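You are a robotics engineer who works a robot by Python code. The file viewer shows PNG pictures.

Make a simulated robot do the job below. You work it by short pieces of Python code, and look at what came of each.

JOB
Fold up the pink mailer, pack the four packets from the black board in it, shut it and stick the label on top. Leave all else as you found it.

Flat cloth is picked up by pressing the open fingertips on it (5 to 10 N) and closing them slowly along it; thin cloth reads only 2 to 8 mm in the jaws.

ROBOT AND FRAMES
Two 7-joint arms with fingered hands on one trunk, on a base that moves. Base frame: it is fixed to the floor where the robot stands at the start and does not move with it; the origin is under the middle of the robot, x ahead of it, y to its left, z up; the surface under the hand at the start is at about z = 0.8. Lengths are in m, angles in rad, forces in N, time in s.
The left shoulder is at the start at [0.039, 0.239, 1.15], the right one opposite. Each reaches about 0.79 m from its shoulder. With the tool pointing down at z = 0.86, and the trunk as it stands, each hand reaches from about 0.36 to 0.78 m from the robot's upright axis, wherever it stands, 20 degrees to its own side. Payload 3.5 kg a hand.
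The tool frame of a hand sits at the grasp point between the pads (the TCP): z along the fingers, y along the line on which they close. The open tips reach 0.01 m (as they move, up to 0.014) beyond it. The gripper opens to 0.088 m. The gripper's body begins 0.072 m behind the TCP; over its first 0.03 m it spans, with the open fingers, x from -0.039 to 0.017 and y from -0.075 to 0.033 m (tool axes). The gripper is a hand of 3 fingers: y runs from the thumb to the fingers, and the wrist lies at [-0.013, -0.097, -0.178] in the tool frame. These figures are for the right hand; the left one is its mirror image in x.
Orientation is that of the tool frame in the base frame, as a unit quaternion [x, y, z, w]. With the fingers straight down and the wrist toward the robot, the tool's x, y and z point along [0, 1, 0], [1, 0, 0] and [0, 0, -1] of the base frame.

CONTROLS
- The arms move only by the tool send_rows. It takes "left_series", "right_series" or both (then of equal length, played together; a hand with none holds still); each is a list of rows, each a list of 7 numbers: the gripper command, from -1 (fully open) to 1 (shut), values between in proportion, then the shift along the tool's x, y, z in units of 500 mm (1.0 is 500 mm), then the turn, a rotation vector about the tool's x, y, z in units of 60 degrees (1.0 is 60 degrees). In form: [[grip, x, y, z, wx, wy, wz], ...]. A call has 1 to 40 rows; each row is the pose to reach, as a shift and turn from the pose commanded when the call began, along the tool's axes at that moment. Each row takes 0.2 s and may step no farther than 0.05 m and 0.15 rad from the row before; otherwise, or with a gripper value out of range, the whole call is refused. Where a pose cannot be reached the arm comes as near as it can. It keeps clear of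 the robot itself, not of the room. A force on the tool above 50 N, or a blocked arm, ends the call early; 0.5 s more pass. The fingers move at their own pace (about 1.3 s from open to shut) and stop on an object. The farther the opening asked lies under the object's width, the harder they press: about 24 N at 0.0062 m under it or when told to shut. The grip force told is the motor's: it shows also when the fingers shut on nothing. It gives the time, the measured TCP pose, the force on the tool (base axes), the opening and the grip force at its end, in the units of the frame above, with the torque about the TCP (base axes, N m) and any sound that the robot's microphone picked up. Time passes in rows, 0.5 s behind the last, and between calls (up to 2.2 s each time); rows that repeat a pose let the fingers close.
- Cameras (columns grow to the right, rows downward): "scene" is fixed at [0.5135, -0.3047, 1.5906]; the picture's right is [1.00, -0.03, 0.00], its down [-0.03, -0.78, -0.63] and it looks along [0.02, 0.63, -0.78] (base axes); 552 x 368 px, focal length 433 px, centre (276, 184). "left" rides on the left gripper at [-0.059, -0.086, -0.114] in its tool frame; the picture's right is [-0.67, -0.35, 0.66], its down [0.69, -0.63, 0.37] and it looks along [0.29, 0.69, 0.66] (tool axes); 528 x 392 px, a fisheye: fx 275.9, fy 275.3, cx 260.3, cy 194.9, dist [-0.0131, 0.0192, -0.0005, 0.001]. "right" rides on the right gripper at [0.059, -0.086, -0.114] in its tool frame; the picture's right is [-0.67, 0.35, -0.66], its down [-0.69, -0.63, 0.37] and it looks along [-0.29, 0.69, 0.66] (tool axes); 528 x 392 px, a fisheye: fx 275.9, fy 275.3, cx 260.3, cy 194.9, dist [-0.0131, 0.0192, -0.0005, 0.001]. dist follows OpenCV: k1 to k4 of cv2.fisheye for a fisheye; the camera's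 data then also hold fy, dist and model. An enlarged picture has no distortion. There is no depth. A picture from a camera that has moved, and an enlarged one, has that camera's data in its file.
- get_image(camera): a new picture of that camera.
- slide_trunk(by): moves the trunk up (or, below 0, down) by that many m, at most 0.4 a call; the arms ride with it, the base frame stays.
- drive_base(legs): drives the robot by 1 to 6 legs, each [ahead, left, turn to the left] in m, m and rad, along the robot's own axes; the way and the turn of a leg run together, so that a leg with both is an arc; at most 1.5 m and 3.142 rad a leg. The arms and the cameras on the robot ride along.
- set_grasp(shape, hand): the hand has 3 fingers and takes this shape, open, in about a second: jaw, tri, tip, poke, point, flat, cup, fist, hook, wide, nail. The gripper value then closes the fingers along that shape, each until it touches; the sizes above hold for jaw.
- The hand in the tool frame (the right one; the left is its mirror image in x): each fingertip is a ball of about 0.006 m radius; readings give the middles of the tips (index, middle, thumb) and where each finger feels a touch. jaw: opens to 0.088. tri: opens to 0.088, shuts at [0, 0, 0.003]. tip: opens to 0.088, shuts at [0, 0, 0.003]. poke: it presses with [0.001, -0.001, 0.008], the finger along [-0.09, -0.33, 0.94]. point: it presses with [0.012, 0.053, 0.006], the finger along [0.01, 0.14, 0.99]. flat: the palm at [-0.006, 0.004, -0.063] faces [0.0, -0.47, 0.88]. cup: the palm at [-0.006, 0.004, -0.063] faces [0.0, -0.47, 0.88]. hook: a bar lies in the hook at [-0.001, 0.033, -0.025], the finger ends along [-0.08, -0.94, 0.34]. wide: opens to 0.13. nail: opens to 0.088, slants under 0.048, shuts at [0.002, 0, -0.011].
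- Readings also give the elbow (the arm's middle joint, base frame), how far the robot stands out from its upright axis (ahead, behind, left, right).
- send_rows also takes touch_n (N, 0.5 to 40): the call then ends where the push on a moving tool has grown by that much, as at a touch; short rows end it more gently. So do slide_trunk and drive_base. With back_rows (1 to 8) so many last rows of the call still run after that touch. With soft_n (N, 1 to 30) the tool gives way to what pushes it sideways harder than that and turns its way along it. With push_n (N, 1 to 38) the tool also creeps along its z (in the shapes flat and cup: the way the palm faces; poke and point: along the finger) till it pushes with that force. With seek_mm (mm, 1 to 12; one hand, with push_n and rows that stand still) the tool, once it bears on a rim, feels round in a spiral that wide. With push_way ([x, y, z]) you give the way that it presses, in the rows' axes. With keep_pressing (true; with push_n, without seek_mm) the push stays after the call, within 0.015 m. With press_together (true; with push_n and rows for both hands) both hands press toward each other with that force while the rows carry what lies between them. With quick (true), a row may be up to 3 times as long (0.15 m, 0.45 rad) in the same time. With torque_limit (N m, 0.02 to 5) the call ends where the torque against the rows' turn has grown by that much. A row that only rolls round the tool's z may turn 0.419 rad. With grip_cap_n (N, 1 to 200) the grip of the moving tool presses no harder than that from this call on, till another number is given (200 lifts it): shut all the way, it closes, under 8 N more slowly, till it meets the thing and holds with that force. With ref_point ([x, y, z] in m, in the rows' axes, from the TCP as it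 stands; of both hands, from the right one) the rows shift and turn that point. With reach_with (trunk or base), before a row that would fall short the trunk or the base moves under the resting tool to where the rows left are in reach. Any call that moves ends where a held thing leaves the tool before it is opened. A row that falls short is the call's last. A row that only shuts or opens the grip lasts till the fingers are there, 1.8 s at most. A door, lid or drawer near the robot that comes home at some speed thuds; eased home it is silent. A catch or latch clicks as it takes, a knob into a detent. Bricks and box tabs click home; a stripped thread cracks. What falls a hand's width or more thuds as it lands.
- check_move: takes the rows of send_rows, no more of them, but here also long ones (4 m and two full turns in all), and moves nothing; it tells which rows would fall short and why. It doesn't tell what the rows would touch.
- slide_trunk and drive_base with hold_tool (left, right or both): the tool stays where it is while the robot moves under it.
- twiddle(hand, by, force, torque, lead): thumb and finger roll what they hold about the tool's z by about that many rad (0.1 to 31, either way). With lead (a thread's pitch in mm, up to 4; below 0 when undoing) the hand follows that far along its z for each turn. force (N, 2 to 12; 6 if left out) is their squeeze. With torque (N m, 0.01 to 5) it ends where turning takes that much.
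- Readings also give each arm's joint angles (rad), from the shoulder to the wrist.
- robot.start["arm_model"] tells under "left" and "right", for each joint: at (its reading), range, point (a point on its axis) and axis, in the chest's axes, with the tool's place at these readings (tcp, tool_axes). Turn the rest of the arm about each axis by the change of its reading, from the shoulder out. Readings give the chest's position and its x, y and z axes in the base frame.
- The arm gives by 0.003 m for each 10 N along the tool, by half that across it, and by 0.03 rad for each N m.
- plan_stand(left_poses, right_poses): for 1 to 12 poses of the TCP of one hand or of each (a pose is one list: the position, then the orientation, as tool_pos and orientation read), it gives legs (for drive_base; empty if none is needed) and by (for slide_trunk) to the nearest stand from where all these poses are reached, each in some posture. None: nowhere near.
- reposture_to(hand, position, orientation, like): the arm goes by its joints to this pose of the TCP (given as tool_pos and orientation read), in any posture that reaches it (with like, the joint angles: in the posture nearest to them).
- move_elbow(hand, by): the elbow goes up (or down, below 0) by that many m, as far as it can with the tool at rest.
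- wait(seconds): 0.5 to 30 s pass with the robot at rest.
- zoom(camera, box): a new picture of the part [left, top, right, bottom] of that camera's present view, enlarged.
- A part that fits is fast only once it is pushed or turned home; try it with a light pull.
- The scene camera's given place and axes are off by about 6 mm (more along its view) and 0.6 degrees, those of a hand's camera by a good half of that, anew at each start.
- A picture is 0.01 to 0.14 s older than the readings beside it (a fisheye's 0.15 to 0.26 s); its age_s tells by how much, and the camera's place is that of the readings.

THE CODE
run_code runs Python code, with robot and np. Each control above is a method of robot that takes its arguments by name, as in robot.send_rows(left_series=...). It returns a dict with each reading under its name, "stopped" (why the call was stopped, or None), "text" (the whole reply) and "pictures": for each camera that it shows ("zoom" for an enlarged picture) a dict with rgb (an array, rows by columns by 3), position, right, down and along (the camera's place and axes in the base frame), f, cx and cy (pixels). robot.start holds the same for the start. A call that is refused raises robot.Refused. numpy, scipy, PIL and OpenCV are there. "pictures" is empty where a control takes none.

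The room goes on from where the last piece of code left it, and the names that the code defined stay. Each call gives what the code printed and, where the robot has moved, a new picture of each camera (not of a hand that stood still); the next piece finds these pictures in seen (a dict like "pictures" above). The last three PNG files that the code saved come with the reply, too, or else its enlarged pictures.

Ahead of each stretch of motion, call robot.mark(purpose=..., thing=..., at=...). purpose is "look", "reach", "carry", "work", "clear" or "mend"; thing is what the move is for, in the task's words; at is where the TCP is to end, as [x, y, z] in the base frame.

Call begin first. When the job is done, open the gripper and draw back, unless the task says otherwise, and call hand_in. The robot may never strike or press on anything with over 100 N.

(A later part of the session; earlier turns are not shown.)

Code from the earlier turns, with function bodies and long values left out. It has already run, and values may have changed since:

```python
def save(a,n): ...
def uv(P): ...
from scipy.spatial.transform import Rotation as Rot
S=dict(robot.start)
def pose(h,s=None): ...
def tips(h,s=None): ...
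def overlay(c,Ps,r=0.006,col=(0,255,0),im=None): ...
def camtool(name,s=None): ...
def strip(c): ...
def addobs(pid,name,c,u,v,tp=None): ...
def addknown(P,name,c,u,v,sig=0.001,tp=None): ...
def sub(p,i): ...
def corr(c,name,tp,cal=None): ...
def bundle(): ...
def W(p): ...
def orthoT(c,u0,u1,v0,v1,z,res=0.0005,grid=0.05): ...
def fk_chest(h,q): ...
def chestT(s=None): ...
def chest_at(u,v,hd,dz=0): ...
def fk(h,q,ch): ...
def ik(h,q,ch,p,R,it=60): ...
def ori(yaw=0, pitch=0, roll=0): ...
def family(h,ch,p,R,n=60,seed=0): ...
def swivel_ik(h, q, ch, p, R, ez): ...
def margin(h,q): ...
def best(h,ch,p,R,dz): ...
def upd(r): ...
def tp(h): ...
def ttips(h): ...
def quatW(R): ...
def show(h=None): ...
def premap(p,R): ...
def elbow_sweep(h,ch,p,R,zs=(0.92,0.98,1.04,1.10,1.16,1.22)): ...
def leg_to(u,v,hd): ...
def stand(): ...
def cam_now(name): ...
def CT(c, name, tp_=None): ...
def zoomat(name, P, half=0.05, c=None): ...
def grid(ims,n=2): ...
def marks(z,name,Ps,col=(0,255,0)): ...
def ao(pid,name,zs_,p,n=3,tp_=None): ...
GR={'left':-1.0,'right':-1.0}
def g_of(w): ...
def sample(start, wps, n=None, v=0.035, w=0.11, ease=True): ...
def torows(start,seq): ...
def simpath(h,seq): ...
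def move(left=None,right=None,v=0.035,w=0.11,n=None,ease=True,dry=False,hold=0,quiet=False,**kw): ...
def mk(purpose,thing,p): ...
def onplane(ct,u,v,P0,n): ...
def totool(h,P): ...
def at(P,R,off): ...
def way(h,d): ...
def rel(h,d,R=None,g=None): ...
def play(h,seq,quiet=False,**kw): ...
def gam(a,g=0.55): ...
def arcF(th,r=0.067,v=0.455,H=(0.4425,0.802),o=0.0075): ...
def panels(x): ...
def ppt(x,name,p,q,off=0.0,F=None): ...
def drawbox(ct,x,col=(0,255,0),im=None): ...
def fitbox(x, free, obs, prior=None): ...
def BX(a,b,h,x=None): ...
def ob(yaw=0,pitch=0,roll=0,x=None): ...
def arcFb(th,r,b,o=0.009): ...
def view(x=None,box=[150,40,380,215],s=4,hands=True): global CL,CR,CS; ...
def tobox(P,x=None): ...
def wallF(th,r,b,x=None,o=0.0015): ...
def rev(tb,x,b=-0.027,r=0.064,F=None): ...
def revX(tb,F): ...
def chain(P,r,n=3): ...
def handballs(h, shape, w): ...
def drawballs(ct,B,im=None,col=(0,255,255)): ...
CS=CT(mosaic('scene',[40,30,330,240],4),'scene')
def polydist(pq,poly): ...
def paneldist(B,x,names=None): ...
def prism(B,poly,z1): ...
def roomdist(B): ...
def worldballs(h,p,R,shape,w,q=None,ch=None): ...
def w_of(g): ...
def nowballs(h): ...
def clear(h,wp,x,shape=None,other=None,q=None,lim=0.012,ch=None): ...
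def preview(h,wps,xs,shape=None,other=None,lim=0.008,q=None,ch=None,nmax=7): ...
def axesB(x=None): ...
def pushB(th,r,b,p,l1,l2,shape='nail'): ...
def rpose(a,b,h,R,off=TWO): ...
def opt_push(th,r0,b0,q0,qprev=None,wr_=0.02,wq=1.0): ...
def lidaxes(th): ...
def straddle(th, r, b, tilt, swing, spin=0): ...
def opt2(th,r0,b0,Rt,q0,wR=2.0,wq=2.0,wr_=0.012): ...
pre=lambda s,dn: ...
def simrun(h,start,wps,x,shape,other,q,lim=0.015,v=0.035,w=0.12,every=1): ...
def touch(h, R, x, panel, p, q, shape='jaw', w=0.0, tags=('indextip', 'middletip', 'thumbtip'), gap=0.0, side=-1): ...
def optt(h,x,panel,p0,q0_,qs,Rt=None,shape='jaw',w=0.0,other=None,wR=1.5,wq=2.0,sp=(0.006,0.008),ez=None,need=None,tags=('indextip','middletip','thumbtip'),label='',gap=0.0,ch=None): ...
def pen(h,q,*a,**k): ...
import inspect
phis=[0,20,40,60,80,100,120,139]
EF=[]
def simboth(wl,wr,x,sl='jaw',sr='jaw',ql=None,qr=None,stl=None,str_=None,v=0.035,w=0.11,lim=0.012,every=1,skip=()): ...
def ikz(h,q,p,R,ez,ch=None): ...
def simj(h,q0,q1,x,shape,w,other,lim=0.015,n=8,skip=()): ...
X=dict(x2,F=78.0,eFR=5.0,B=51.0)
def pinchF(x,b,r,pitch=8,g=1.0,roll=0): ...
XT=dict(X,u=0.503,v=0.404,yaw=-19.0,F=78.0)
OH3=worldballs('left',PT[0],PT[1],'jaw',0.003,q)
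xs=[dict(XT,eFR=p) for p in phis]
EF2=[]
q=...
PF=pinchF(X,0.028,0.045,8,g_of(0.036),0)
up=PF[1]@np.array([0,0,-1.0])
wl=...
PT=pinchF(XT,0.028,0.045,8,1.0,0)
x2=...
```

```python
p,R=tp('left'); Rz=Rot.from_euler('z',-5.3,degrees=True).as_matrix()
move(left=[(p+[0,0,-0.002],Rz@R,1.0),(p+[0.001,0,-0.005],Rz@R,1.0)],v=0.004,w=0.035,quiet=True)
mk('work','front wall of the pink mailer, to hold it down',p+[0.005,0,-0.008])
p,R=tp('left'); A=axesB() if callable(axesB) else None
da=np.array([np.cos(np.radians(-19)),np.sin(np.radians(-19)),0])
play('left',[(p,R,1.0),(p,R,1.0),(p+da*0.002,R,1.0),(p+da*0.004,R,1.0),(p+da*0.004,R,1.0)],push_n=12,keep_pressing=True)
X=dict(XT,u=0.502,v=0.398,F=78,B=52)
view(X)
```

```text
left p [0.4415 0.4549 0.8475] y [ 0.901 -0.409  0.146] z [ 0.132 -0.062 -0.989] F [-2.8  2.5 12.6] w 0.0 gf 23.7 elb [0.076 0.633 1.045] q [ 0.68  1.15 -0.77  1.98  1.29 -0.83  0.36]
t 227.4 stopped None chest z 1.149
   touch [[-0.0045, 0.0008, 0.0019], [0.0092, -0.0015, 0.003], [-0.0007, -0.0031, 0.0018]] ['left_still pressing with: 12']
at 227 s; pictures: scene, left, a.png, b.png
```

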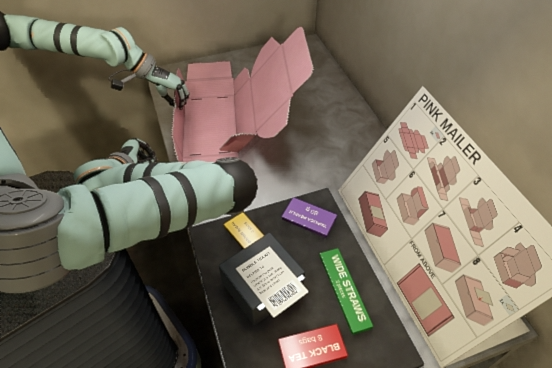

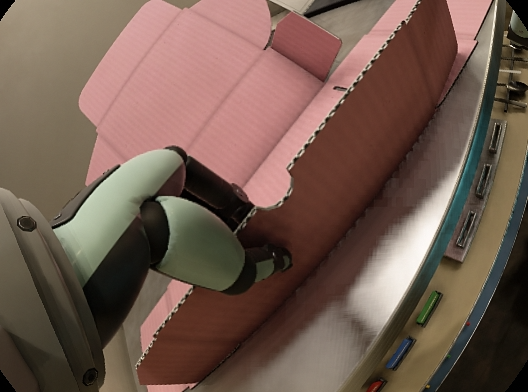

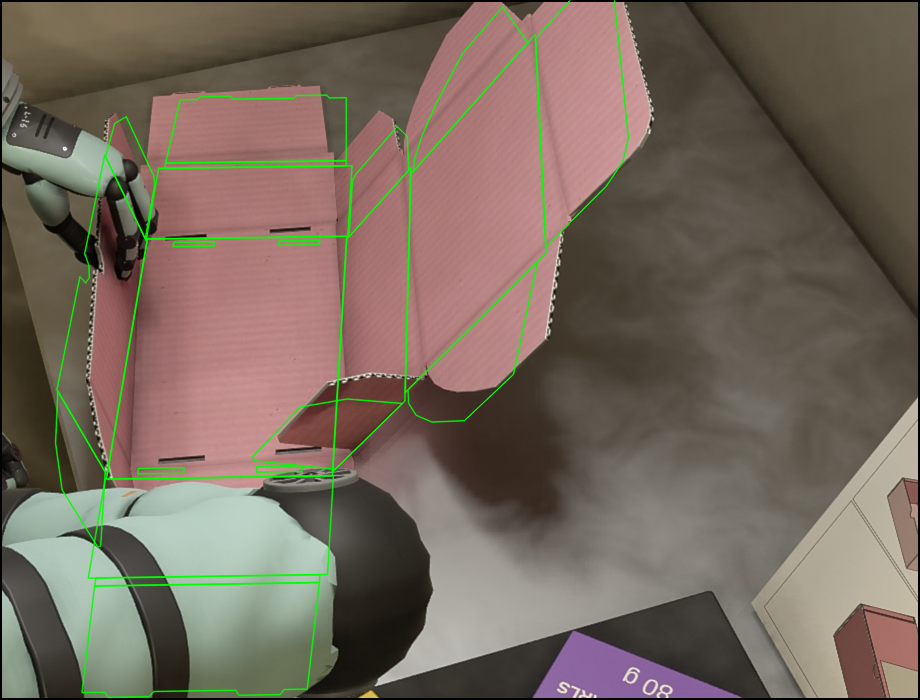

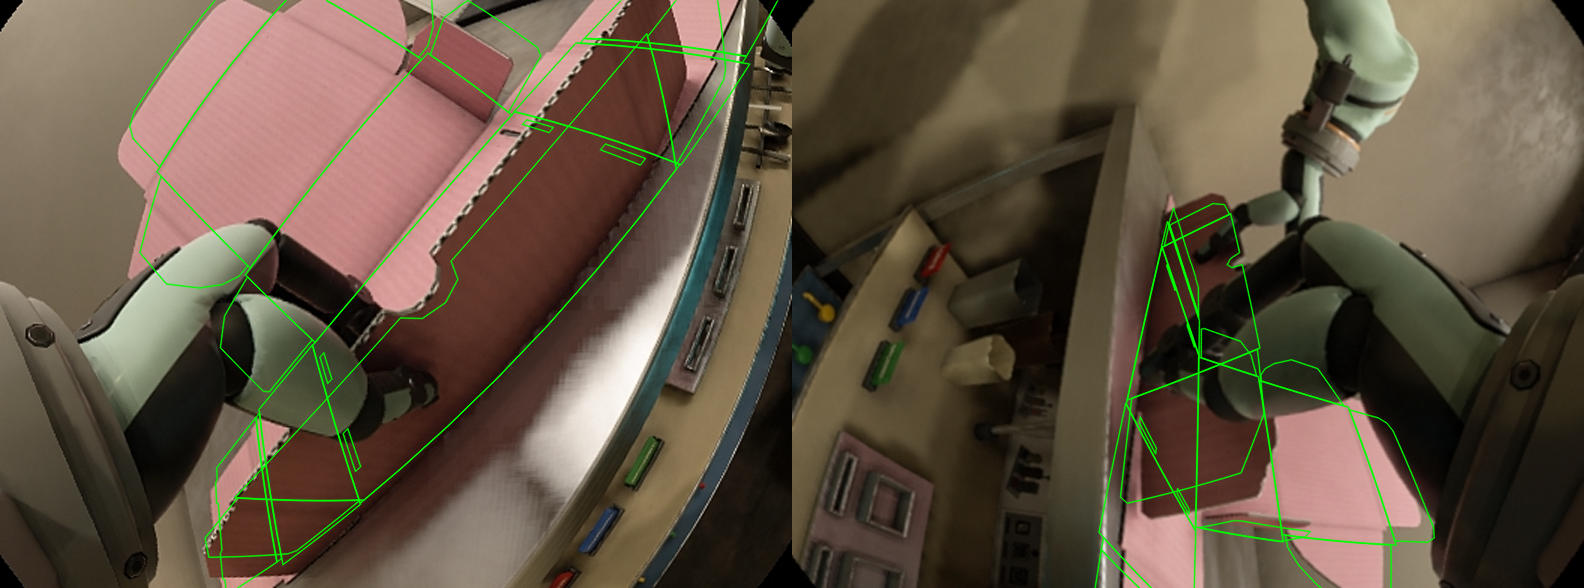

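```python
X=fitbox(dict(X,yaw=-14,F=82),['u','v','yaw','B','F','eFR'],[(CS,319,87,'iL',0.0765,0.063),(CS,153,97,'iL',0.0765,-0.063),(CS,379,112,'eBL',0.065,0.059),(CS,547,338,'dR',0.069,0.103),(CS,298,450,'base',0.0367,-0.107),(CS,182,459,'base',-0.0367,-0.107),(CS,290,230,'base',0.0367,0.107),(CS,185,237,'base',-0.0367,0.107),
 (CS,279,440,'eBR',0.063,0.005),(CS,328,383,'eBR',0.065,0.059),(CS,91,380,'F',0.0763,-0.11),(CL,510,132,'base',0.0367,-0.107),(CL,427,300,'F',0.0653,0,-0.003),(CL,513,59,'eBR',0.063,0.005),(CR,1143-792,515,'eFR',0.063,0.005,-0.003),(CR,1260-792,497,'eFR',0.065,0.059,-0.003)])
phis=[8,22,40,60,80,100,120,139]
xs=[dict(X,eFR=p) for p in phis]; q=np.array(S['right_joint angles']); EF3=[]; OH3=nowballs('left')
for x,ph,e in zip(xs,phis,EF2):
    q,wp=optt('right',x,'eFR',0.053,0.032,q,e[1][1],other=OH3,ez=1.03,wR=4,label=str(ph)); EF3.append((q,wp))
q=preview('right',[e[1] for e in EF3],xs,'jaw',OH3,0.012)
print(tobox(tp('right')[0]),[np.round(tobox(e[1][0]),3) for e in EF3])
```

```text
{'u': 0.5079, 'v': 0.4073, 'z': 0.8032, 'yaw': -14.0, 'F': 83.8, 'pitch': 0, 'roll': 0, 'B': 51.1, 'lid': 0.3, 'eBR': 66.8, 'eFR': 12.8} res mm [1.1 0.6 1.4 1.3 1.1 1.1 0.1 0.1 0.4 1.5 1.1 4.  0.2 3.7 0.7 2.4]
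8 cost 0.1 [ 1.3  0.5 -1.8  2.2  0.4 -1.8  1.8] pq [ 0.053  0.032 -0.   ] z [ 0.58  0.16 -0.8 ] y [0.24 0.91 0.35] elb [ 0.47 -0.04  1.03] [(18, 'thumbtip', 'table')]
22 cost 0.0 [ 1.3  0.5 -1.8  2.2  0.3 -1.8  1.8] pq [ 0.053  0.032 -0.   ] z [ 0.59  0.17 -0.79] y [0.24 0.89 0.38] elb [ 0.47 -0.05  1.03] [(18, 'thumbtip', 'table')]
40 cost 0.1 [ 1.3  0.5 -1.8  2.1  0.2 -1.8  2. ] pq [ 0.053  0.032 -0.   ] z [ 0.61  0.25 -0.75] y [0.27 0.82 0.5 ] elb [ 0.47 -0.06  1.03] [(19, 'thumbtip', 'table')]
60 cost 0.2 [ 1.2  0.5 -1.8  2.1  0.1 -1.7  2.2] pq [ 0.053  0.032 -0.   ] z [ 0.53  0.36 -0.77] y [0.42 0.68 0.61] elb [ 0.47 -0.07  1.03] []
80 cost 0.1 [ 1.2  0.6 -1.8  2.   0.1 -1.6  2.4] pq [ 0.053  0.032 -0.   ] z [ 0.44  0.43 -0.79] y [0.56 0.55 0.61] elb [ 0.47 -0.08  1.03] []
100 cost 0.0 [ 1.2  0.6 -1.7  2.   0.1 -1.6  2.4] pq [ 0.053  0.032 -0.   ] z [ 0.36  0.45 -0.81] y [0.64 0.52 0.57] elb [ 0.47 -0.08  1.03] []
120 cost 0.1 [ 1.2  0.5 -1.7  1.9  0.1 -1.4  2.4] pq [ 0.053  0.032 -0.   ] z [ 0.3   0.47 -0.83] y [0.67 0.52 0.53] elb [ 0.47 -0.07  1.03] []
139 cost 0.1 [ 1.2  0.5 -1.6  1.9  0.2 -1.3  2.3] pq [0.053 0.032 0.   ] z [ 0.22  0.48 -0.85] y [0.68 0.55 0.49] elb [ 0.47 -0.06  1.03] []
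0 err 0.0000 m 0.34 [ 1.3  0.4 -1.9  2.2  0.4 -1.9  1.9] middle/eFR:0 middletip/eFR:0 thumbtip/eFR:10 indextip/eFR:11
1 err 0.0000 m 0.35 [ 1.3  0.5 -1.9  2.2  0.3 -1.8  1.9] middle/eFR:0 middletip/eFR:0 indextip/eFR:10 index/eFR:11 thumbtip/eFR:12
2 err 0.0000 m 0.40 [ 1.3  0.5 -1.9  2.1  0.2 -1.8  2. ] middle/eFR:0 middletip/eFR:0 indextip/eFR:6 index/eFR:7
3 err 0.0000 m 0.44 [ 1.2  0.5 -1.8  2.1  0.1 -1.7  2.2] middle/eFR:0 middletip/eFR:0 index/eFR:1 indextip/eFR:1 thumbtip/eFR:11
4 err 0.0000 m 0.48 [ 1.2  0.6 -1.8  2.   0.1 -1.6  2.4] index/eFR:0 indextip/eFR:0 middletip/eFR:5 middle/eFR:6 thumbtip/eFR:11
5 err 0.0000 m 0.53 [ 1.2  0.5 -1.7  2.   0.1 -1.6  2.4] index/eFR:0 indextip/eFR:0 middletip/eFR:9 middle/eFR:10 thumbtip/eFR:10
6 err 0.0000 m 0.58 [ 1.3  0.5 -1.7  1.9  0.1 -1.5  2.4] indextip/eFR:0 index/eFR:1 thumbtip/eFR:7 middletip/eFR:11
7 err 0.0000 m 0.61 [ 1.3  0.5 -1.7  1.9  0.2 -1.3  2.4] indextip/eFR:0 index/eFR:2 thumbtip/eFR:4 thumb/eFR:7
[-0.1334 -0.1519  0.0379] [array([-0.084, -0.169,  0.025]), array([-0.071, -0.168,  0.026]), array([-0.055, -0.16 ,  0.028]), array([-0.039, -0.149,  0.032]), array([-0.023, -0.136,  0.034]), array([-0.02 , -0.117,  0.034]), array([-0.024, -0.099,  0.034]), array([-0.032, -0.083,  0.034])]
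at 227 s; pictures: none, as the robot has not moved
```

```python
e0=EF3[0][1]; da=np.array([np.cos(np.radians(X['yaw'])),np.sin(np.radians(X['yaw'])),0])
mk('reach','front right ear of the pink mailer',e0[0])
move(right=[(e0[0]-da*0.006,e0[1],1.0)],v=0.025,quiet=True)
mk('work','front right ear of the pink mailer',EF3[-1][1][0])
move(right=[e[1] for e in EF3],v=0.012,w=0.09,touch_n=7)
show('left'); view(dict(X,eFR=135))
```

```text
15 rows
right p [0.4582 0.3353 0.8377] y [0.679 0.546 0.491] z [ 0.233  0.474 -0.849] F [-0.2 -0.7 -1.1] w 0.0002 gf 24.5 elb [ 0.477 -0.053  1.048] q [ 1.31  0.51 -1.68  1.91  0.19 -1.37  2.38]
t 234.0 stopped None chest z 1.1476
   ['left_still pressing with: 12', 'left_touch: [[-0.0066, 0.0011, 0.0025], [0.009, -0.0024, 0.0033], [0.0, -0.0016, 0.0019]]', "right joints allow a turn about the tool's z of: [1.396, -1.222]"]
left p [0.4418 0.454  0.8478] y [ 0.902 -0.406  0.147] z [ 0.134 -0.061 -0.989] F [-1.2  2.6 12.4] w 0.0 gf 24.3 elb [0.077 0.634 1.041] q [ 0.68  1.15 -0.76  1.98  1.28 -0.83  0.37]
t 234.0 stopped None chest z 1.1476
at 234 s; pictures: scene, right, a.png, b.png
```

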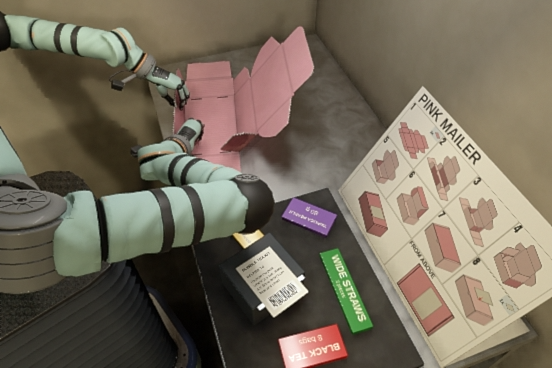

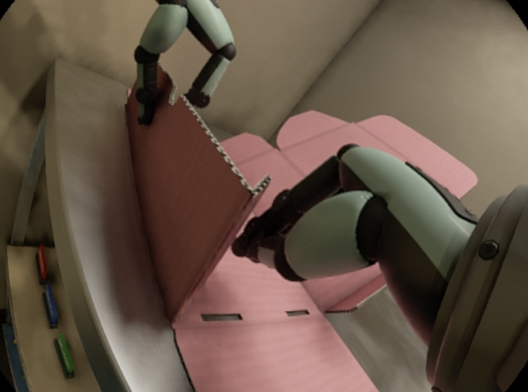

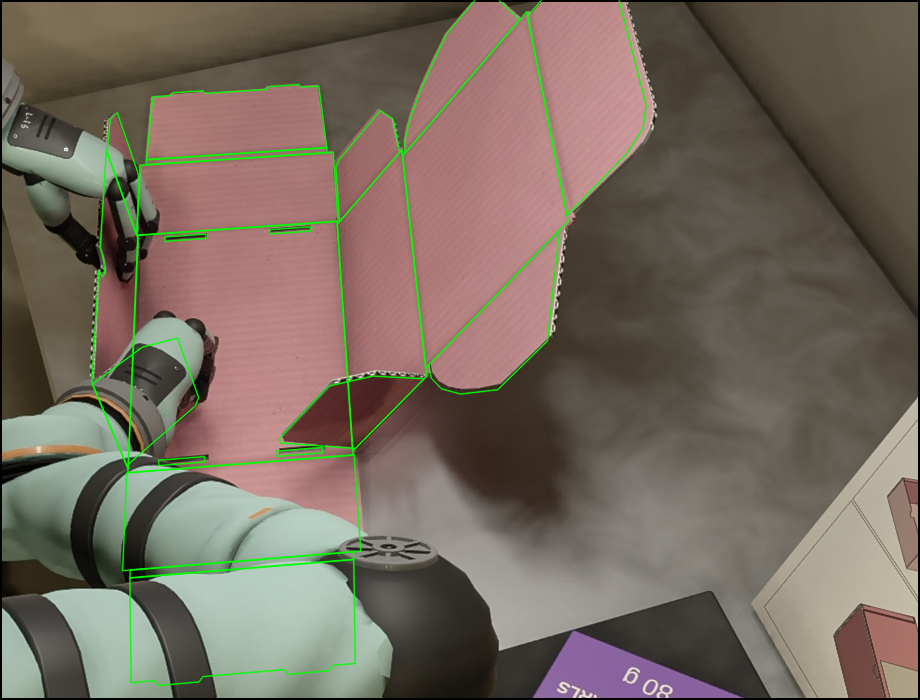

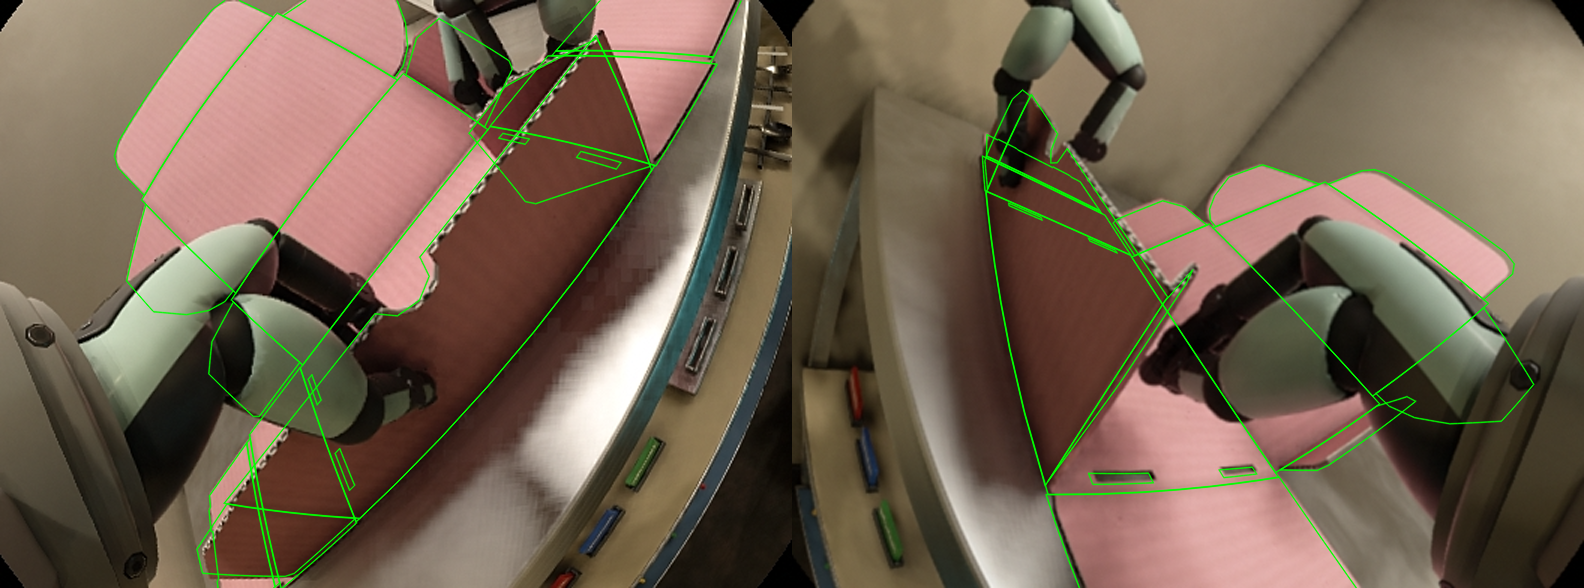

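```python
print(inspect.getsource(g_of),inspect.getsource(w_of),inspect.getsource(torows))
_hb0=handballs
def handballs(h,shape,w):
    if shape!='wide': return _hb0(h,shape,w)
    w=w*0.13/0.088   # w is passed on the jaw's scale
    B,T=_hb0(h,'jaw',min(w,0.088))
    if w>0.088:
        f=(w-0.088)/0.042; sg=-1 if h=='left' else 1
        L=lambda a,b:tuple(np.array(a)*(1-f)+np.array(b)*f)
        ix=[L((.044,-.031),(.049,-.035)),L((.048,-.012),(.062,-.021)),L((.049,.002),(.072,-.011))]
        tb=[L((-.034,-.045),(-.043,-.049)),L((-.045,-.019),(-.060,-.028)),L((-.05,.001),(-.071,-.011))]
        n1=np.array(chain([(0.002,.026,-.06)]+[(0.004,)+p for p in ix],[.009,.0075,.007,.006])); n2=np.array(chain([(-.017,.026,-.06)]+[(x,)+p for x,p in zip((-.015,-.012,-.009),ix)],[.009,.0075,.007,.006])); n3=np.array(chain([(0,-.0236,-.0723)]+[(0,)+p for p in tb],[.0135,.010,.0075,.0062]))
        N=np.vstack([n1,n2,n3]); N[:,0]*=sg; B[:len(N)]=N
    return B,T
def ftip(h,shape,g):
    B,T=handballs(h,shape,w_of(g)); return (B[T=='indextip'][-1,:3]+B[T=='middletip'][-1,:3])/2,B[T=='thumbtip'][-1,:3]
print(ftip('right','wide',-1),ftip('right','wide',0))
X=dict(X,eFR=67.0)
XN=dict(X,u=0.479)
R0=ob(88,24,0); f0=ftip('right','wide',-1)[0]
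tip0=BX(-0.051,-0.260,-0.022,XN); print('tip0',tip0)
P_under=(at(tip0,R0,f0),R0,-1.0); P_out=(at(BX(-0.056,-0.292,-0.018,XN),R0,f0),R0,-1.0); P_pre=(at(BX(-0.075,-0.285,0.045,XN),R0,f0),R0,-1.0)
pr,Rr=tp('right')
wrel=[(BX(-0.018,-0.11,0.04),Rr,1.0),(BX(-0.025,-0.155,0.05),Rr,1.0)]
q=simrun('right',tp('right')+(1.0,),wrel,X,'jaw',nowballs('left'),np.array(S['right_joint angles']),lim=0.012,v=0.022)
q=simrun('right',wrel[-1],[(P_pre[0],R0,-1.0)],X,'jaw',nowballs('left'),q,lim=0.02)
q=simrun('right',P_pre,[P_out,P_under],XN,'wide',nowballs('left'),q,lim=0.03); print(P_pre[0],P_out[0],P_under[0])
```

```text
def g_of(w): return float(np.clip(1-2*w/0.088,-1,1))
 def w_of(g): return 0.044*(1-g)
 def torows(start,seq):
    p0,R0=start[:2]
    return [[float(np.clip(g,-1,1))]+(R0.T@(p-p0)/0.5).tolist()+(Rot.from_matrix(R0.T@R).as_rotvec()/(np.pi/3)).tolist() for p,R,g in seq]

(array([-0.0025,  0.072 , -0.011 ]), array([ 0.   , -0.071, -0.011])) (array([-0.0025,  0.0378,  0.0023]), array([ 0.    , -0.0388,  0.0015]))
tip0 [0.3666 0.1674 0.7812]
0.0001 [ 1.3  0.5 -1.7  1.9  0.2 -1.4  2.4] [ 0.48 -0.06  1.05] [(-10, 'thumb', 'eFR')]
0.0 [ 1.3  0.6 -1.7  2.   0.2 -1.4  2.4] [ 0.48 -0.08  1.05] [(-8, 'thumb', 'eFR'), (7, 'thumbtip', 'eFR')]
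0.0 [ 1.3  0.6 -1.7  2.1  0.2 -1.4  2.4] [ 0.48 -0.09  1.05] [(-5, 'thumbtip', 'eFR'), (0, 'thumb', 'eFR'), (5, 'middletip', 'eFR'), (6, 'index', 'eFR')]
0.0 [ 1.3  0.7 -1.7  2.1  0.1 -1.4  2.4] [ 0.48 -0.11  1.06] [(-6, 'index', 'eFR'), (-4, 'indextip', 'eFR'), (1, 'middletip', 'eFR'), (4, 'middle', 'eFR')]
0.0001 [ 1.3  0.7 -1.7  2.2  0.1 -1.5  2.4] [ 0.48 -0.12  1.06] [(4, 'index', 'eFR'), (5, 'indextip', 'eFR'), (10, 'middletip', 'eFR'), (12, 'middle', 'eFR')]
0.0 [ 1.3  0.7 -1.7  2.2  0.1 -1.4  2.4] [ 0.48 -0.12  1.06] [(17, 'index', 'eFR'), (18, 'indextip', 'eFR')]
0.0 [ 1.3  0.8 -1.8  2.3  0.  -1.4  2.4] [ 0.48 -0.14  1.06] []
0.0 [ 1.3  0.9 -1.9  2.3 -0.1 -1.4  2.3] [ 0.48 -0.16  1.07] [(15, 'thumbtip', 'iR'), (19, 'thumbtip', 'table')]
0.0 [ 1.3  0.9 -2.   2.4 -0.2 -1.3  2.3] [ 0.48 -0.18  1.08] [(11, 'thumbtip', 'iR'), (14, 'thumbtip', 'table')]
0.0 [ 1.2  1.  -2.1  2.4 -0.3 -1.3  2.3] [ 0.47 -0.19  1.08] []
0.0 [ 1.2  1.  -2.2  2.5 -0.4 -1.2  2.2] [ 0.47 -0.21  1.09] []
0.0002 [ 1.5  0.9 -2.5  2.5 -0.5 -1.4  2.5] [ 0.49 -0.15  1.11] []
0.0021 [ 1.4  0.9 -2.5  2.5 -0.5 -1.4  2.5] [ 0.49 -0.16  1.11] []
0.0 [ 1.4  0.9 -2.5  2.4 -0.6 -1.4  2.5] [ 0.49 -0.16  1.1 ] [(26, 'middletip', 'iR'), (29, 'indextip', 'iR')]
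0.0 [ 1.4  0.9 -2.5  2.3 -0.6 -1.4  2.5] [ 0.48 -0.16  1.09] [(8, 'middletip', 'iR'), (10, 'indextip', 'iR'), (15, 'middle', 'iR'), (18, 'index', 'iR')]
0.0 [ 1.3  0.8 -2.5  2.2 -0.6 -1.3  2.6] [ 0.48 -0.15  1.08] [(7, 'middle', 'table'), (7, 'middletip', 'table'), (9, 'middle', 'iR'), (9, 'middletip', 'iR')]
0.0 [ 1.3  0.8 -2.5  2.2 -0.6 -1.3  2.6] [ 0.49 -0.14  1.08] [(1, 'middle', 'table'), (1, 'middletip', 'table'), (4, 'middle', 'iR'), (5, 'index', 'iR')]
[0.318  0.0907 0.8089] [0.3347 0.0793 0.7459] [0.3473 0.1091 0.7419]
at 234 s; pictures: none, as the robot has not moved
```

```python
def gw(w): return float(np.clip(1-2*w/0.13,-1,1))
def sidepose(x,s,om,t,d,a,pitch,g,yaw=88,gap=0.0,h=None):
    # fingertip on the outer face of the inner panel, d from its crease
    h=h or ('right' if s=='R' else 'left'); sg=1 if s=='R' else -1
    xx=dict(x); xx['o'+s]=om; xx['t'+s]=t
    P=ppt(xx,'i'+s,d,a,-0.009-gap); R=ob(sg*yaw,pitch,0,x)
    return (at(P,R,ftip(h,'wide',g)[0]),R,g),xx
SA=[(10,0,0.064,-0.050,24,-1),(25,0,0.062,-0.046,22,-1),(45,0,0.058,-0.04,18,-1),(70,0,0.056,-0.03,14,-1),(95,0,0.056,-0.02,10,-1)]
SB=[(97,25,0.056,-0.01,8,-0.8),(97,50,0.056,-0.005,6,-0.6),(95,70,0.056,0,4,-0.4),(92,95,0.055,0,0,-0.25),(91,120,0.053,0,0,0.0),(90,150,0.052,0,0,0.45),(90,180,0.052,0,0,0.8)]
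PA=[sidepose(XN,'R',*s) for s in SA+SB]
for dz,du in [(0,0),(0.06,0),(0,-0.05),(0.04,-0.04)]:
    ch=chestT(); ch=(ch[0]+[du,0,dz],ch[1]); q,e=ikz('right',np.array([1.0,0.9,-2,2.3,-0.4,-1.2,2.2]),P_under[0],R0,1.02,ch); print('dz',dz,du,np.round(q,2),round(e,3))
    for (wp,xx),s in zip(PA,SA+SB):
        q,e,o=clear('right',wp,xx,'wide',None,q,0.012,ch)
        print('  ',s[:2],round(e,4),np.round(q,2),np.round(fk('right',q,ch)[2][3],2),[k for k in o if not(k[1] in('index','middle','indextip','middletip') and k[2]=='iR')][:3] if dz==0 and du==0 else '')
```

```text
dz 0 0 [ 0.76  1.1  -1.74  2.23 -0.69 -0.72  1.89] 0.0
   (10, 0) 0.0 [ 0.83  1.17 -1.75  2.36 -0.57 -0.75  1.82] [ 0.41 -0.28  1.05] []
   (25, 0) 0.0001 [ 0.97  1.21 -1.77  2.48 -0.32 -0.81  1.73] [ 0.43 -0.27  1.07] []
   (45, 0) 0.0134 [ 1.91  0.76 -2.54  2.48 -0.27 -1.2   2.65] [ 0.49 -0.08  1.23] []
   (70, 0) 0.0 [ 2.25  0.61 -2.52  2.47 -0.11 -1.04  2.82] [ 0.45 -0.02  1.32] []
   (95, 0) 0.0 [ 2.38  0.51 -2.45  2.28 -0.07 -0.73  2.85] [0.42 0.01 1.34] []
   (97, 25) 0.0 [ 2.39  0.45 -2.42  2.13 -0.09 -0.55  2.84] [0.41 0.03 1.34] []
   (97, 50) 0.0 [ 2.37  0.38 -2.4   2.   -0.09 -0.43  2.84] [0.41 0.05 1.33] []
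   (95, 70) 0.0 [ 2.35  0.34 -2.4   1.9  -0.11 -0.34  2.83] [0.41 0.06 1.33] []
   (92, 95) 0.0 [ 2.34  0.27 -2.42  1.82 -0.11 -0.24  2.82] [0.4  0.08 1.31] []
   (91, 120) 0.0 [ 2.28  0.24 -2.43  1.79 -0.1  -0.28  2.82] [0.41 0.08 1.3 ] [(5, 'thumbtip', 'eFR'), (9, 'thumb', 'eFR'), (9, 'thumb', 'oR')]
   (90, 150) 0.0 [ 2.23  0.21 -2.44  1.77 -0.1  -0.32  2.82] [0.42 0.09 1.28] [(-2, 'thumb', 'oR'), (-1, 'thumbtip', 'oR'), (1, 'thumb', 'sR')]
   (90, 180) 0.0 [ 2.2   0.22 -2.45  1.8  -0.1  -0.38  2.82] [0.42 0.08 1.27] [(1, 'thumbtip', 'oR'), (4, 'thumb', 'eFR'), (5, 'thumb', 'oR')]
dz 0.06 0 [ 0.39  0.98 -1.38  2.   -0.85 -0.42  1.7 ] 0.0
   (10, 0) 0.0001 [ 0.47  1.07 -1.43  2.15 -0.68 -0.51  1.63] [ 0.35 -0.3   1.05] 
   (25, 0) 0.0001 [ 0.63  1.12 -1.51  2.29 -0.4  -0.63  1.53] [ 0.38 -0.29  1.07] 
   (45, 0) 0.0 [ 0.88  1.11 -1.57  2.4   0.   -0.81  1.46] [ 0.43 -0.26  1.1 ] 
   (70, 0) 0.0 [ 1.15  1.   -1.56  2.38  0.4  -0.94  1.44] [ 0.47 -0.2   1.13] 
   (95, 0) 0.0 [ 1.35  0.85 -1.56  2.22  0.67 -0.95  1.41] [ 0.49 -0.14  1.16] 
   (97, 25) 0.0 [ 1.45  0.76 -1.58  2.08  0.8  -0.9   1.35] [ 0.5  -0.11  1.18] 
   (97, 50) 0.0 [ 1.5   0.67 -1.6   1.94  0.88 -0.85  1.29] [ 0.5  -0.08  1.18] 
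   (95, 70) 0.0 [ 1.53  0.62 -1.63  1.85  0.95 -0.82  1.23] [ 0.5  -0.06  1.18] 
   (92, 95) 0.0 [ 1.56  0.56 -1.68  1.76  1.05 -0.8   1.18] [ 0.49 -0.04  1.19] 
   (91, 120) 0.0 [ 1.51  0.53 -1.69  1.71  1.   -0.78  1.17] [ 0.49 -0.03  1.17] 
   (90, 150) 0.0 [ 1.46  0.51 -1.7   1.67  0.94 -0.76  1.16] [ 0.49 -0.03  1.15] 
   (90, 180) 0.0 [ 1.42  0.53 -1.7   1.7   0.88 -0.76  1.18] [ 0.49 -0.05  1.14] 
dz 0 -0.05 [ 0.66  1.14 -1.49  2.13 -0.66 -0.45  1.76] 0.0
   (10, 0) 0.0 [ 0.76  1.22 -1.53  2.26 -0.52 -0.51  1.71] [ 0.35 -0.3   1.05] 
   (25, 0) 0.0001 [ 0.95  1.27 -1.61  2.37 -0.26 -0.58  1.64] [ 0.37 -0.29  1.09] 
   (45, 0) 0.0 [ 1.25  1.25 -1.7   2.43  0.12 -0.67  1.56] [ 0.4  -0.25  1.13] 
   (70, 0) 0.0 [ 1.55  1.13 -1.75  2.36  0.49 -0.7   1.51] [ 0.43 -0.2   1.18] 
   (95, 0) 0.0 [ 1.76  0.95 -1.8   2.16  0.75 -0.64  1.44] [ 0.44 -0.13  1.21] 
   (97, 25) 0.0001 [ 1.86  0.83 -1.86  2.01  0.89 -0.56  1.36] [ 0.44 -0.09  1.23] 
   (97, 50) 0.0001 [ 1.91  0.72 -1.92  1.87  0.99 -0.48  1.29] [ 0.44 -0.06  1.24] 
   (95, 70) 0.0001 [ 1.96  0.64 -1.98  1.77  1.1  -0.41  1.21] [ 0.43 -0.03  1.24] 
   (92, 95) 0.0 [ 2.02  0.54 -2.09  1.68  1.26 -0.34  1.1 ] [ 0.42 -0.    1.25] 
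   (91, 120) 0.0 [ 1.95  0.52 -2.07  1.65  1.19 -0.36  1.14] [0.43 0.   1.23] 
   (90, 150) 0.0 [ 1.87  0.51 -2.04  1.63  1.11 -0.38  1.18] [ 0.43 -0.    1.21] 
   (90, 180) 0.0 [ 1.81  0.55 -2.01  1.66  1.02 -0.42  1.22] [ 0.44 -0.02  1.19] 
dz 0.04 -0.04 [ 0.48  1.04 -1.35  2.01 -0.76 -0.35  1.68] 0.0
   (10, 0) 0.0001 [ 0.57  1.13 -1.42  2.15 -0.61 -0.44  1.64] [ 0.33 -0.3   1.05] 
   (25, 0) 0.0001 [ 0.77  1.19 -1.52  2.28 -0.34 -0.55  1.57] [ 0.36 -0.29  1.08] 
   (45, 0) 0.0 [ 1.06  1.18 -1.62  2.37  0.04 -0.68  1.5 ] [ 0.4  -0.26  1.13] 
   (70, 0) 0.0 [ 1.35  1.07 -1.66  2.32  0.42 -0.76  1.46] [ 0.44 -0.2   1.17] 
   (95, 0) 0.0 [ 1.56  0.91 -1.71  2.15  0.69 -0.73  1.41] [ 0.46 -0.14  1.2 ] 
   (97, 25) 0.0001 [ 1.66  0.8  -1.75  1.99  0.82 -0.67  1.34] [ 0.46 -0.1   1.22] 
   (97, 50) 0.0001 [ 1.72  0.7  -1.79  1.85  0.92 -0.61  1.28] [ 0.46 -0.06  1.22] 
   (95, 70) 0.0 [ 1.76  0.63 -1.84  1.76  1.01 -0.55  1.21] [ 0.46 -0.04  1.23] 
   (92, 95) 0.0001 [ 1.8   0.55 -1.92  1.67  1.14 -0.51  1.13] [ 0.45 -0.02  1.23] 
   (91, 120) 0.0 [ 1.74  0.52 -1.92  1.62  1.09 -0.5   1.14] [ 0.45 -0.01  1.21] 
   (90, 150) 0.0 [ 1.68  0.51 -1.91  1.59  1.02 -0.5   1.15] [ 0.45 -0.01  1.19] 
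   (90, 180) 0.0 [ 1.63  0.54 -1.9   1.62  0.95 -0.52  1.18] [ 0.45 -0.03  1.18]
at 234 s; pictures: none, as the robot has not moved
```

```python
ch0=chestT(); pl,Rl=tp('left'); q=np.array(S['left_joint angles'])
for dz in np.linspace(0,0.065,6): ch=(ch0[0]+[0,0,dz],ch0[1]); q,e=ik('left',q,ch,pl,Rl)
print(np.round(q,2),np.round(fk('left',q,ch)[2][3],3))
for du in np.linspace(0,-0.03,4): q,e=ik('left',q,ch,pl+[du,0,0],Rl)
print(np.round(q,2),np.round(fk('left',q,ch)[2][3],3))
OH4=worldballs('left',pl+[-0.03,0,0],Rl,'jaw',0.003,q,ch)
wrel=[(BX(-0.018,-0.11,0.04),Rr,1.0),(BX(-0.022,-0.15,0.045),Rr,1.0)]
q=np.array(S['right_joint angles'])
for s_ in sample(tp('right')+(1.0,),wrel): q,e=ik('right',q,ch0,s_[0],s_[1])
p1=(wrel[-1][0]+[0,0,0.065],Rr,1.0)
P_pre=(at(BX(-0.07,-0.295,0.03,XN),R0,f0),R0,-1.0)
def simrun(h,start,wps,x,shape,other,q,lim=0.015,v=0.035,w=0.12,every=1,ch=None,skip=()):
    ch=ch or chestT(); seq=sample(start,wps,v=v,w=w)
    for i,wp in enumerate(seq):
        q,e,o=clear(h,wp,x,shape,other,q,lim,ch)
        if i%every==0 or i==len(seq)-1: print(round(e,4),np.round(q,1),np.round(fk(h,q,ch)[2][3],2),[k for k in o if k[2] not in skip][:4])
    return q
mid=(BX(-0.07,-0.27,0.075),ob(75,26,8),0.0)
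q=simrun('right',p1,[mid,P_pre],XN,'jaw',OH4,q,0.02,ch=ch)
q=simrun('right',P_pre,[P_out,P_under],XN,'wide',OH4,q,0.02,ch=ch)
for (wp,xx),s in zip(PA,SA+SB):
    q,e,o=clear('right',wp,xx,'wide',OH4,q,0.015,ch)
    print('  ',s[:2],round(e,4),np.round(q,2),np.round(fk('right',q,ch)[2][3],2),[k for k in o if not(k[1] in('index','middle','indextip','middletip') and k[2]=='iR')][:3])
```

```text
[ 0.6   1.04 -0.81  1.84  1.18 -0.71  0.24] [0.074 0.617 1.071]
[ 0.51  1.11 -0.78  1.94  1.13 -0.69  0.28] [0.048 0.623 1.077]
0.0 [ 1.3  0.7 -1.7  2.2  0.1 -1.4  2.4] [ 0.48 -0.12  1.12] []
0.0 [ 1.2  0.8 -1.8  2.2 -0.  -1.4  2.4] [ 0.48 -0.14  1.13] []
0.0 [ 1.2  0.9 -1.9  2.3 -0.1 -1.3  2.4] [ 0.48 -0.16  1.13] []
0.0 [ 1.2  0.9 -2.   2.4 -0.2 -1.3  2.4] [ 0.48 -0.18  1.14] []
0.0 [ 1.2  1.  -2.1  2.4 -0.4 -1.2  2.3] [ 0.47 -0.19  1.14] []
0.0 [ 1.2  1.  -2.1  2.3 -0.5 -1.2  2.3] [ 0.46 -0.2   1.13] []
0.0 [ 1.1  1.  -2.2  2.3 -0.6 -1.2  2.3] [ 0.46 -0.21  1.12] []
0.0 [ 1.1  1.  -2.3  2.2 -0.7 -1.1  2.3] [ 0.45 -0.22  1.11] []
0.0 [ 1.1  1.  -2.3  2.2 -0.8 -1.1  2.3] [ 0.45 -0.22  1.11] []
0.0002 [ 1.1  1.  -2.3  2.2 -0.8 -1.1  2.4] [ 0.45 -0.22  1.1 ] []
0.0 [ 1.   0.9 -2.3  2.1 -0.9 -1.1  2.4] [ 0.45 -0.21  1.09] [(11, 'middletip', 'iR'), (13, 'indextip', 'iR'), (16, 'middle', 'table'), (16, 'middletip', 'table')]
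0.0 [ 1.   0.9 -2.2  2.  -0.8 -1.1  2.4] [ 0.45 -0.19  1.08] [(6, 'middle', 'table'), (6, 'middletip', 'table'), (8, 'middle', 'iR'), (9, 'index', 'iR')]
0.0 [ 1.   0.8 -2.2  2.  -0.8 -1.1  2.4] [ 0.45 -0.19  1.08] [(1, 'middle', 'table'), (1, 'middletip', 'table'), (4, 'middle', 'iR'), (5, 'index', 'iR')]
   (10, 0) 0.0 [ 1.12  0.91 -2.23  2.12 -0.74 -1.07  2.37] [ 0.46 -0.2   1.11] []
   (25, 0) 0.0 [ 1.23  0.95 -2.23  2.26 -0.58 -1.05  2.27] [ 0.47 -0.19  1.14] []
   (45, 0) 0.0 [ 1.42  0.95 -2.18  2.38 -0.28 -1.02  2.16] [ 0.49 -0.17  1.18] []
   (70, 0) 0.0 [ 1.65  0.87 -2.12  2.36  0.05 -0.95  2.1 ] [ 0.5  -0.13  1.23] []
   (95, 0) 0.0 [ 1.82  0.72 -2.08  2.2   0.28 -0.8   2.07] [ 0.5  -0.07  1.27] []
   (97, 25) 0.0 [ 1.9   0.63 -2.09  2.06  0.37 -0.67  2.03] [ 0.49 -0.03  1.29] []
   (97, 50) 0.0 [ 1.93  0.53 -2.11  1.92  0.43 -0.57  1.99] [ 0.48 -0.    1.29] []
   (95, 70) 0.0 [ 1.96  0.46 -2.14  1.83  0.48 -0.49  1.96] [0.47 0.02 1.29] []
   (92, 95) 0.0 [ 1.99  0.37 -2.21  1.74  0.55 -0.4   1.94] [0.46 0.04 1.29] []
   (91, 120) 0.0 [ 1.93  0.34 -2.21  1.69  0.52 -0.41  1.93] [0.47 0.04 1.27] [(5, 'thumbtip', 'eFR'), (9, 'thumb', 'eFR'), (9, 'thumb', 'oR')]
   (90, 150) 0.0 [ 1.86  0.33 -2.2   1.65  0.49 -0.43  1.93] [0.47 0.04 1.25] [(-2, 'thumb', 'oR'), (-1, 'thumbtip', 'oR'), (1, 'thumb', 'sR')]
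   (90, 180) 0.0 [ 1.8   0.36 -2.19  1.68  0.45 -0.47  1.93] [0.48 0.03 1.24] [(1, 'thumbtip', 'oR'), (4, 'thumb', 'eFR'), (5, 'thumb', 'oR')]
at 234 s; pictures: none, as the robot has not moved
```

```python
mk('clear','front right ear of the pink mailer',wrel[-1][0]+[0,0,0.065])
move(right=wrel,v=0.022,quiet=True)
r=upd(robot.slide_trunk(by=0.065,hold_tool='left')); show(); print([l for l in r['text'].split('\n') if 'press' in l or 'short' in l])
view(X)
```

```text
left p [0.4423 0.4538 0.8475] y [ 0.902 -0.406  0.147] z [ 0.133 -0.063 -0.989] F [-1.5  1.8 14. ] w 0.0 gf 24.1 elb [0.07  0.606 1.076] q [ 0.61  1.   -0.86  1.75  1.24 -0.7   0.18]
right p [0.4504 0.2659 0.9131] y [0.678 0.547 0.492] z [ 0.233  0.475 -0.849] F [-0.2 -0.5  0.5] w 0.0002 gf 24.7 elb [ 0.307 -0.161  0.952] q [ 0.4   0.43 -0.86  2.05  0.12 -1.06  1.24]
t 236.9 stopped None chest z 1.2162
['left_still pressing with: 12']
at 237 s; pictures: scene, right, a.png, b.png
```

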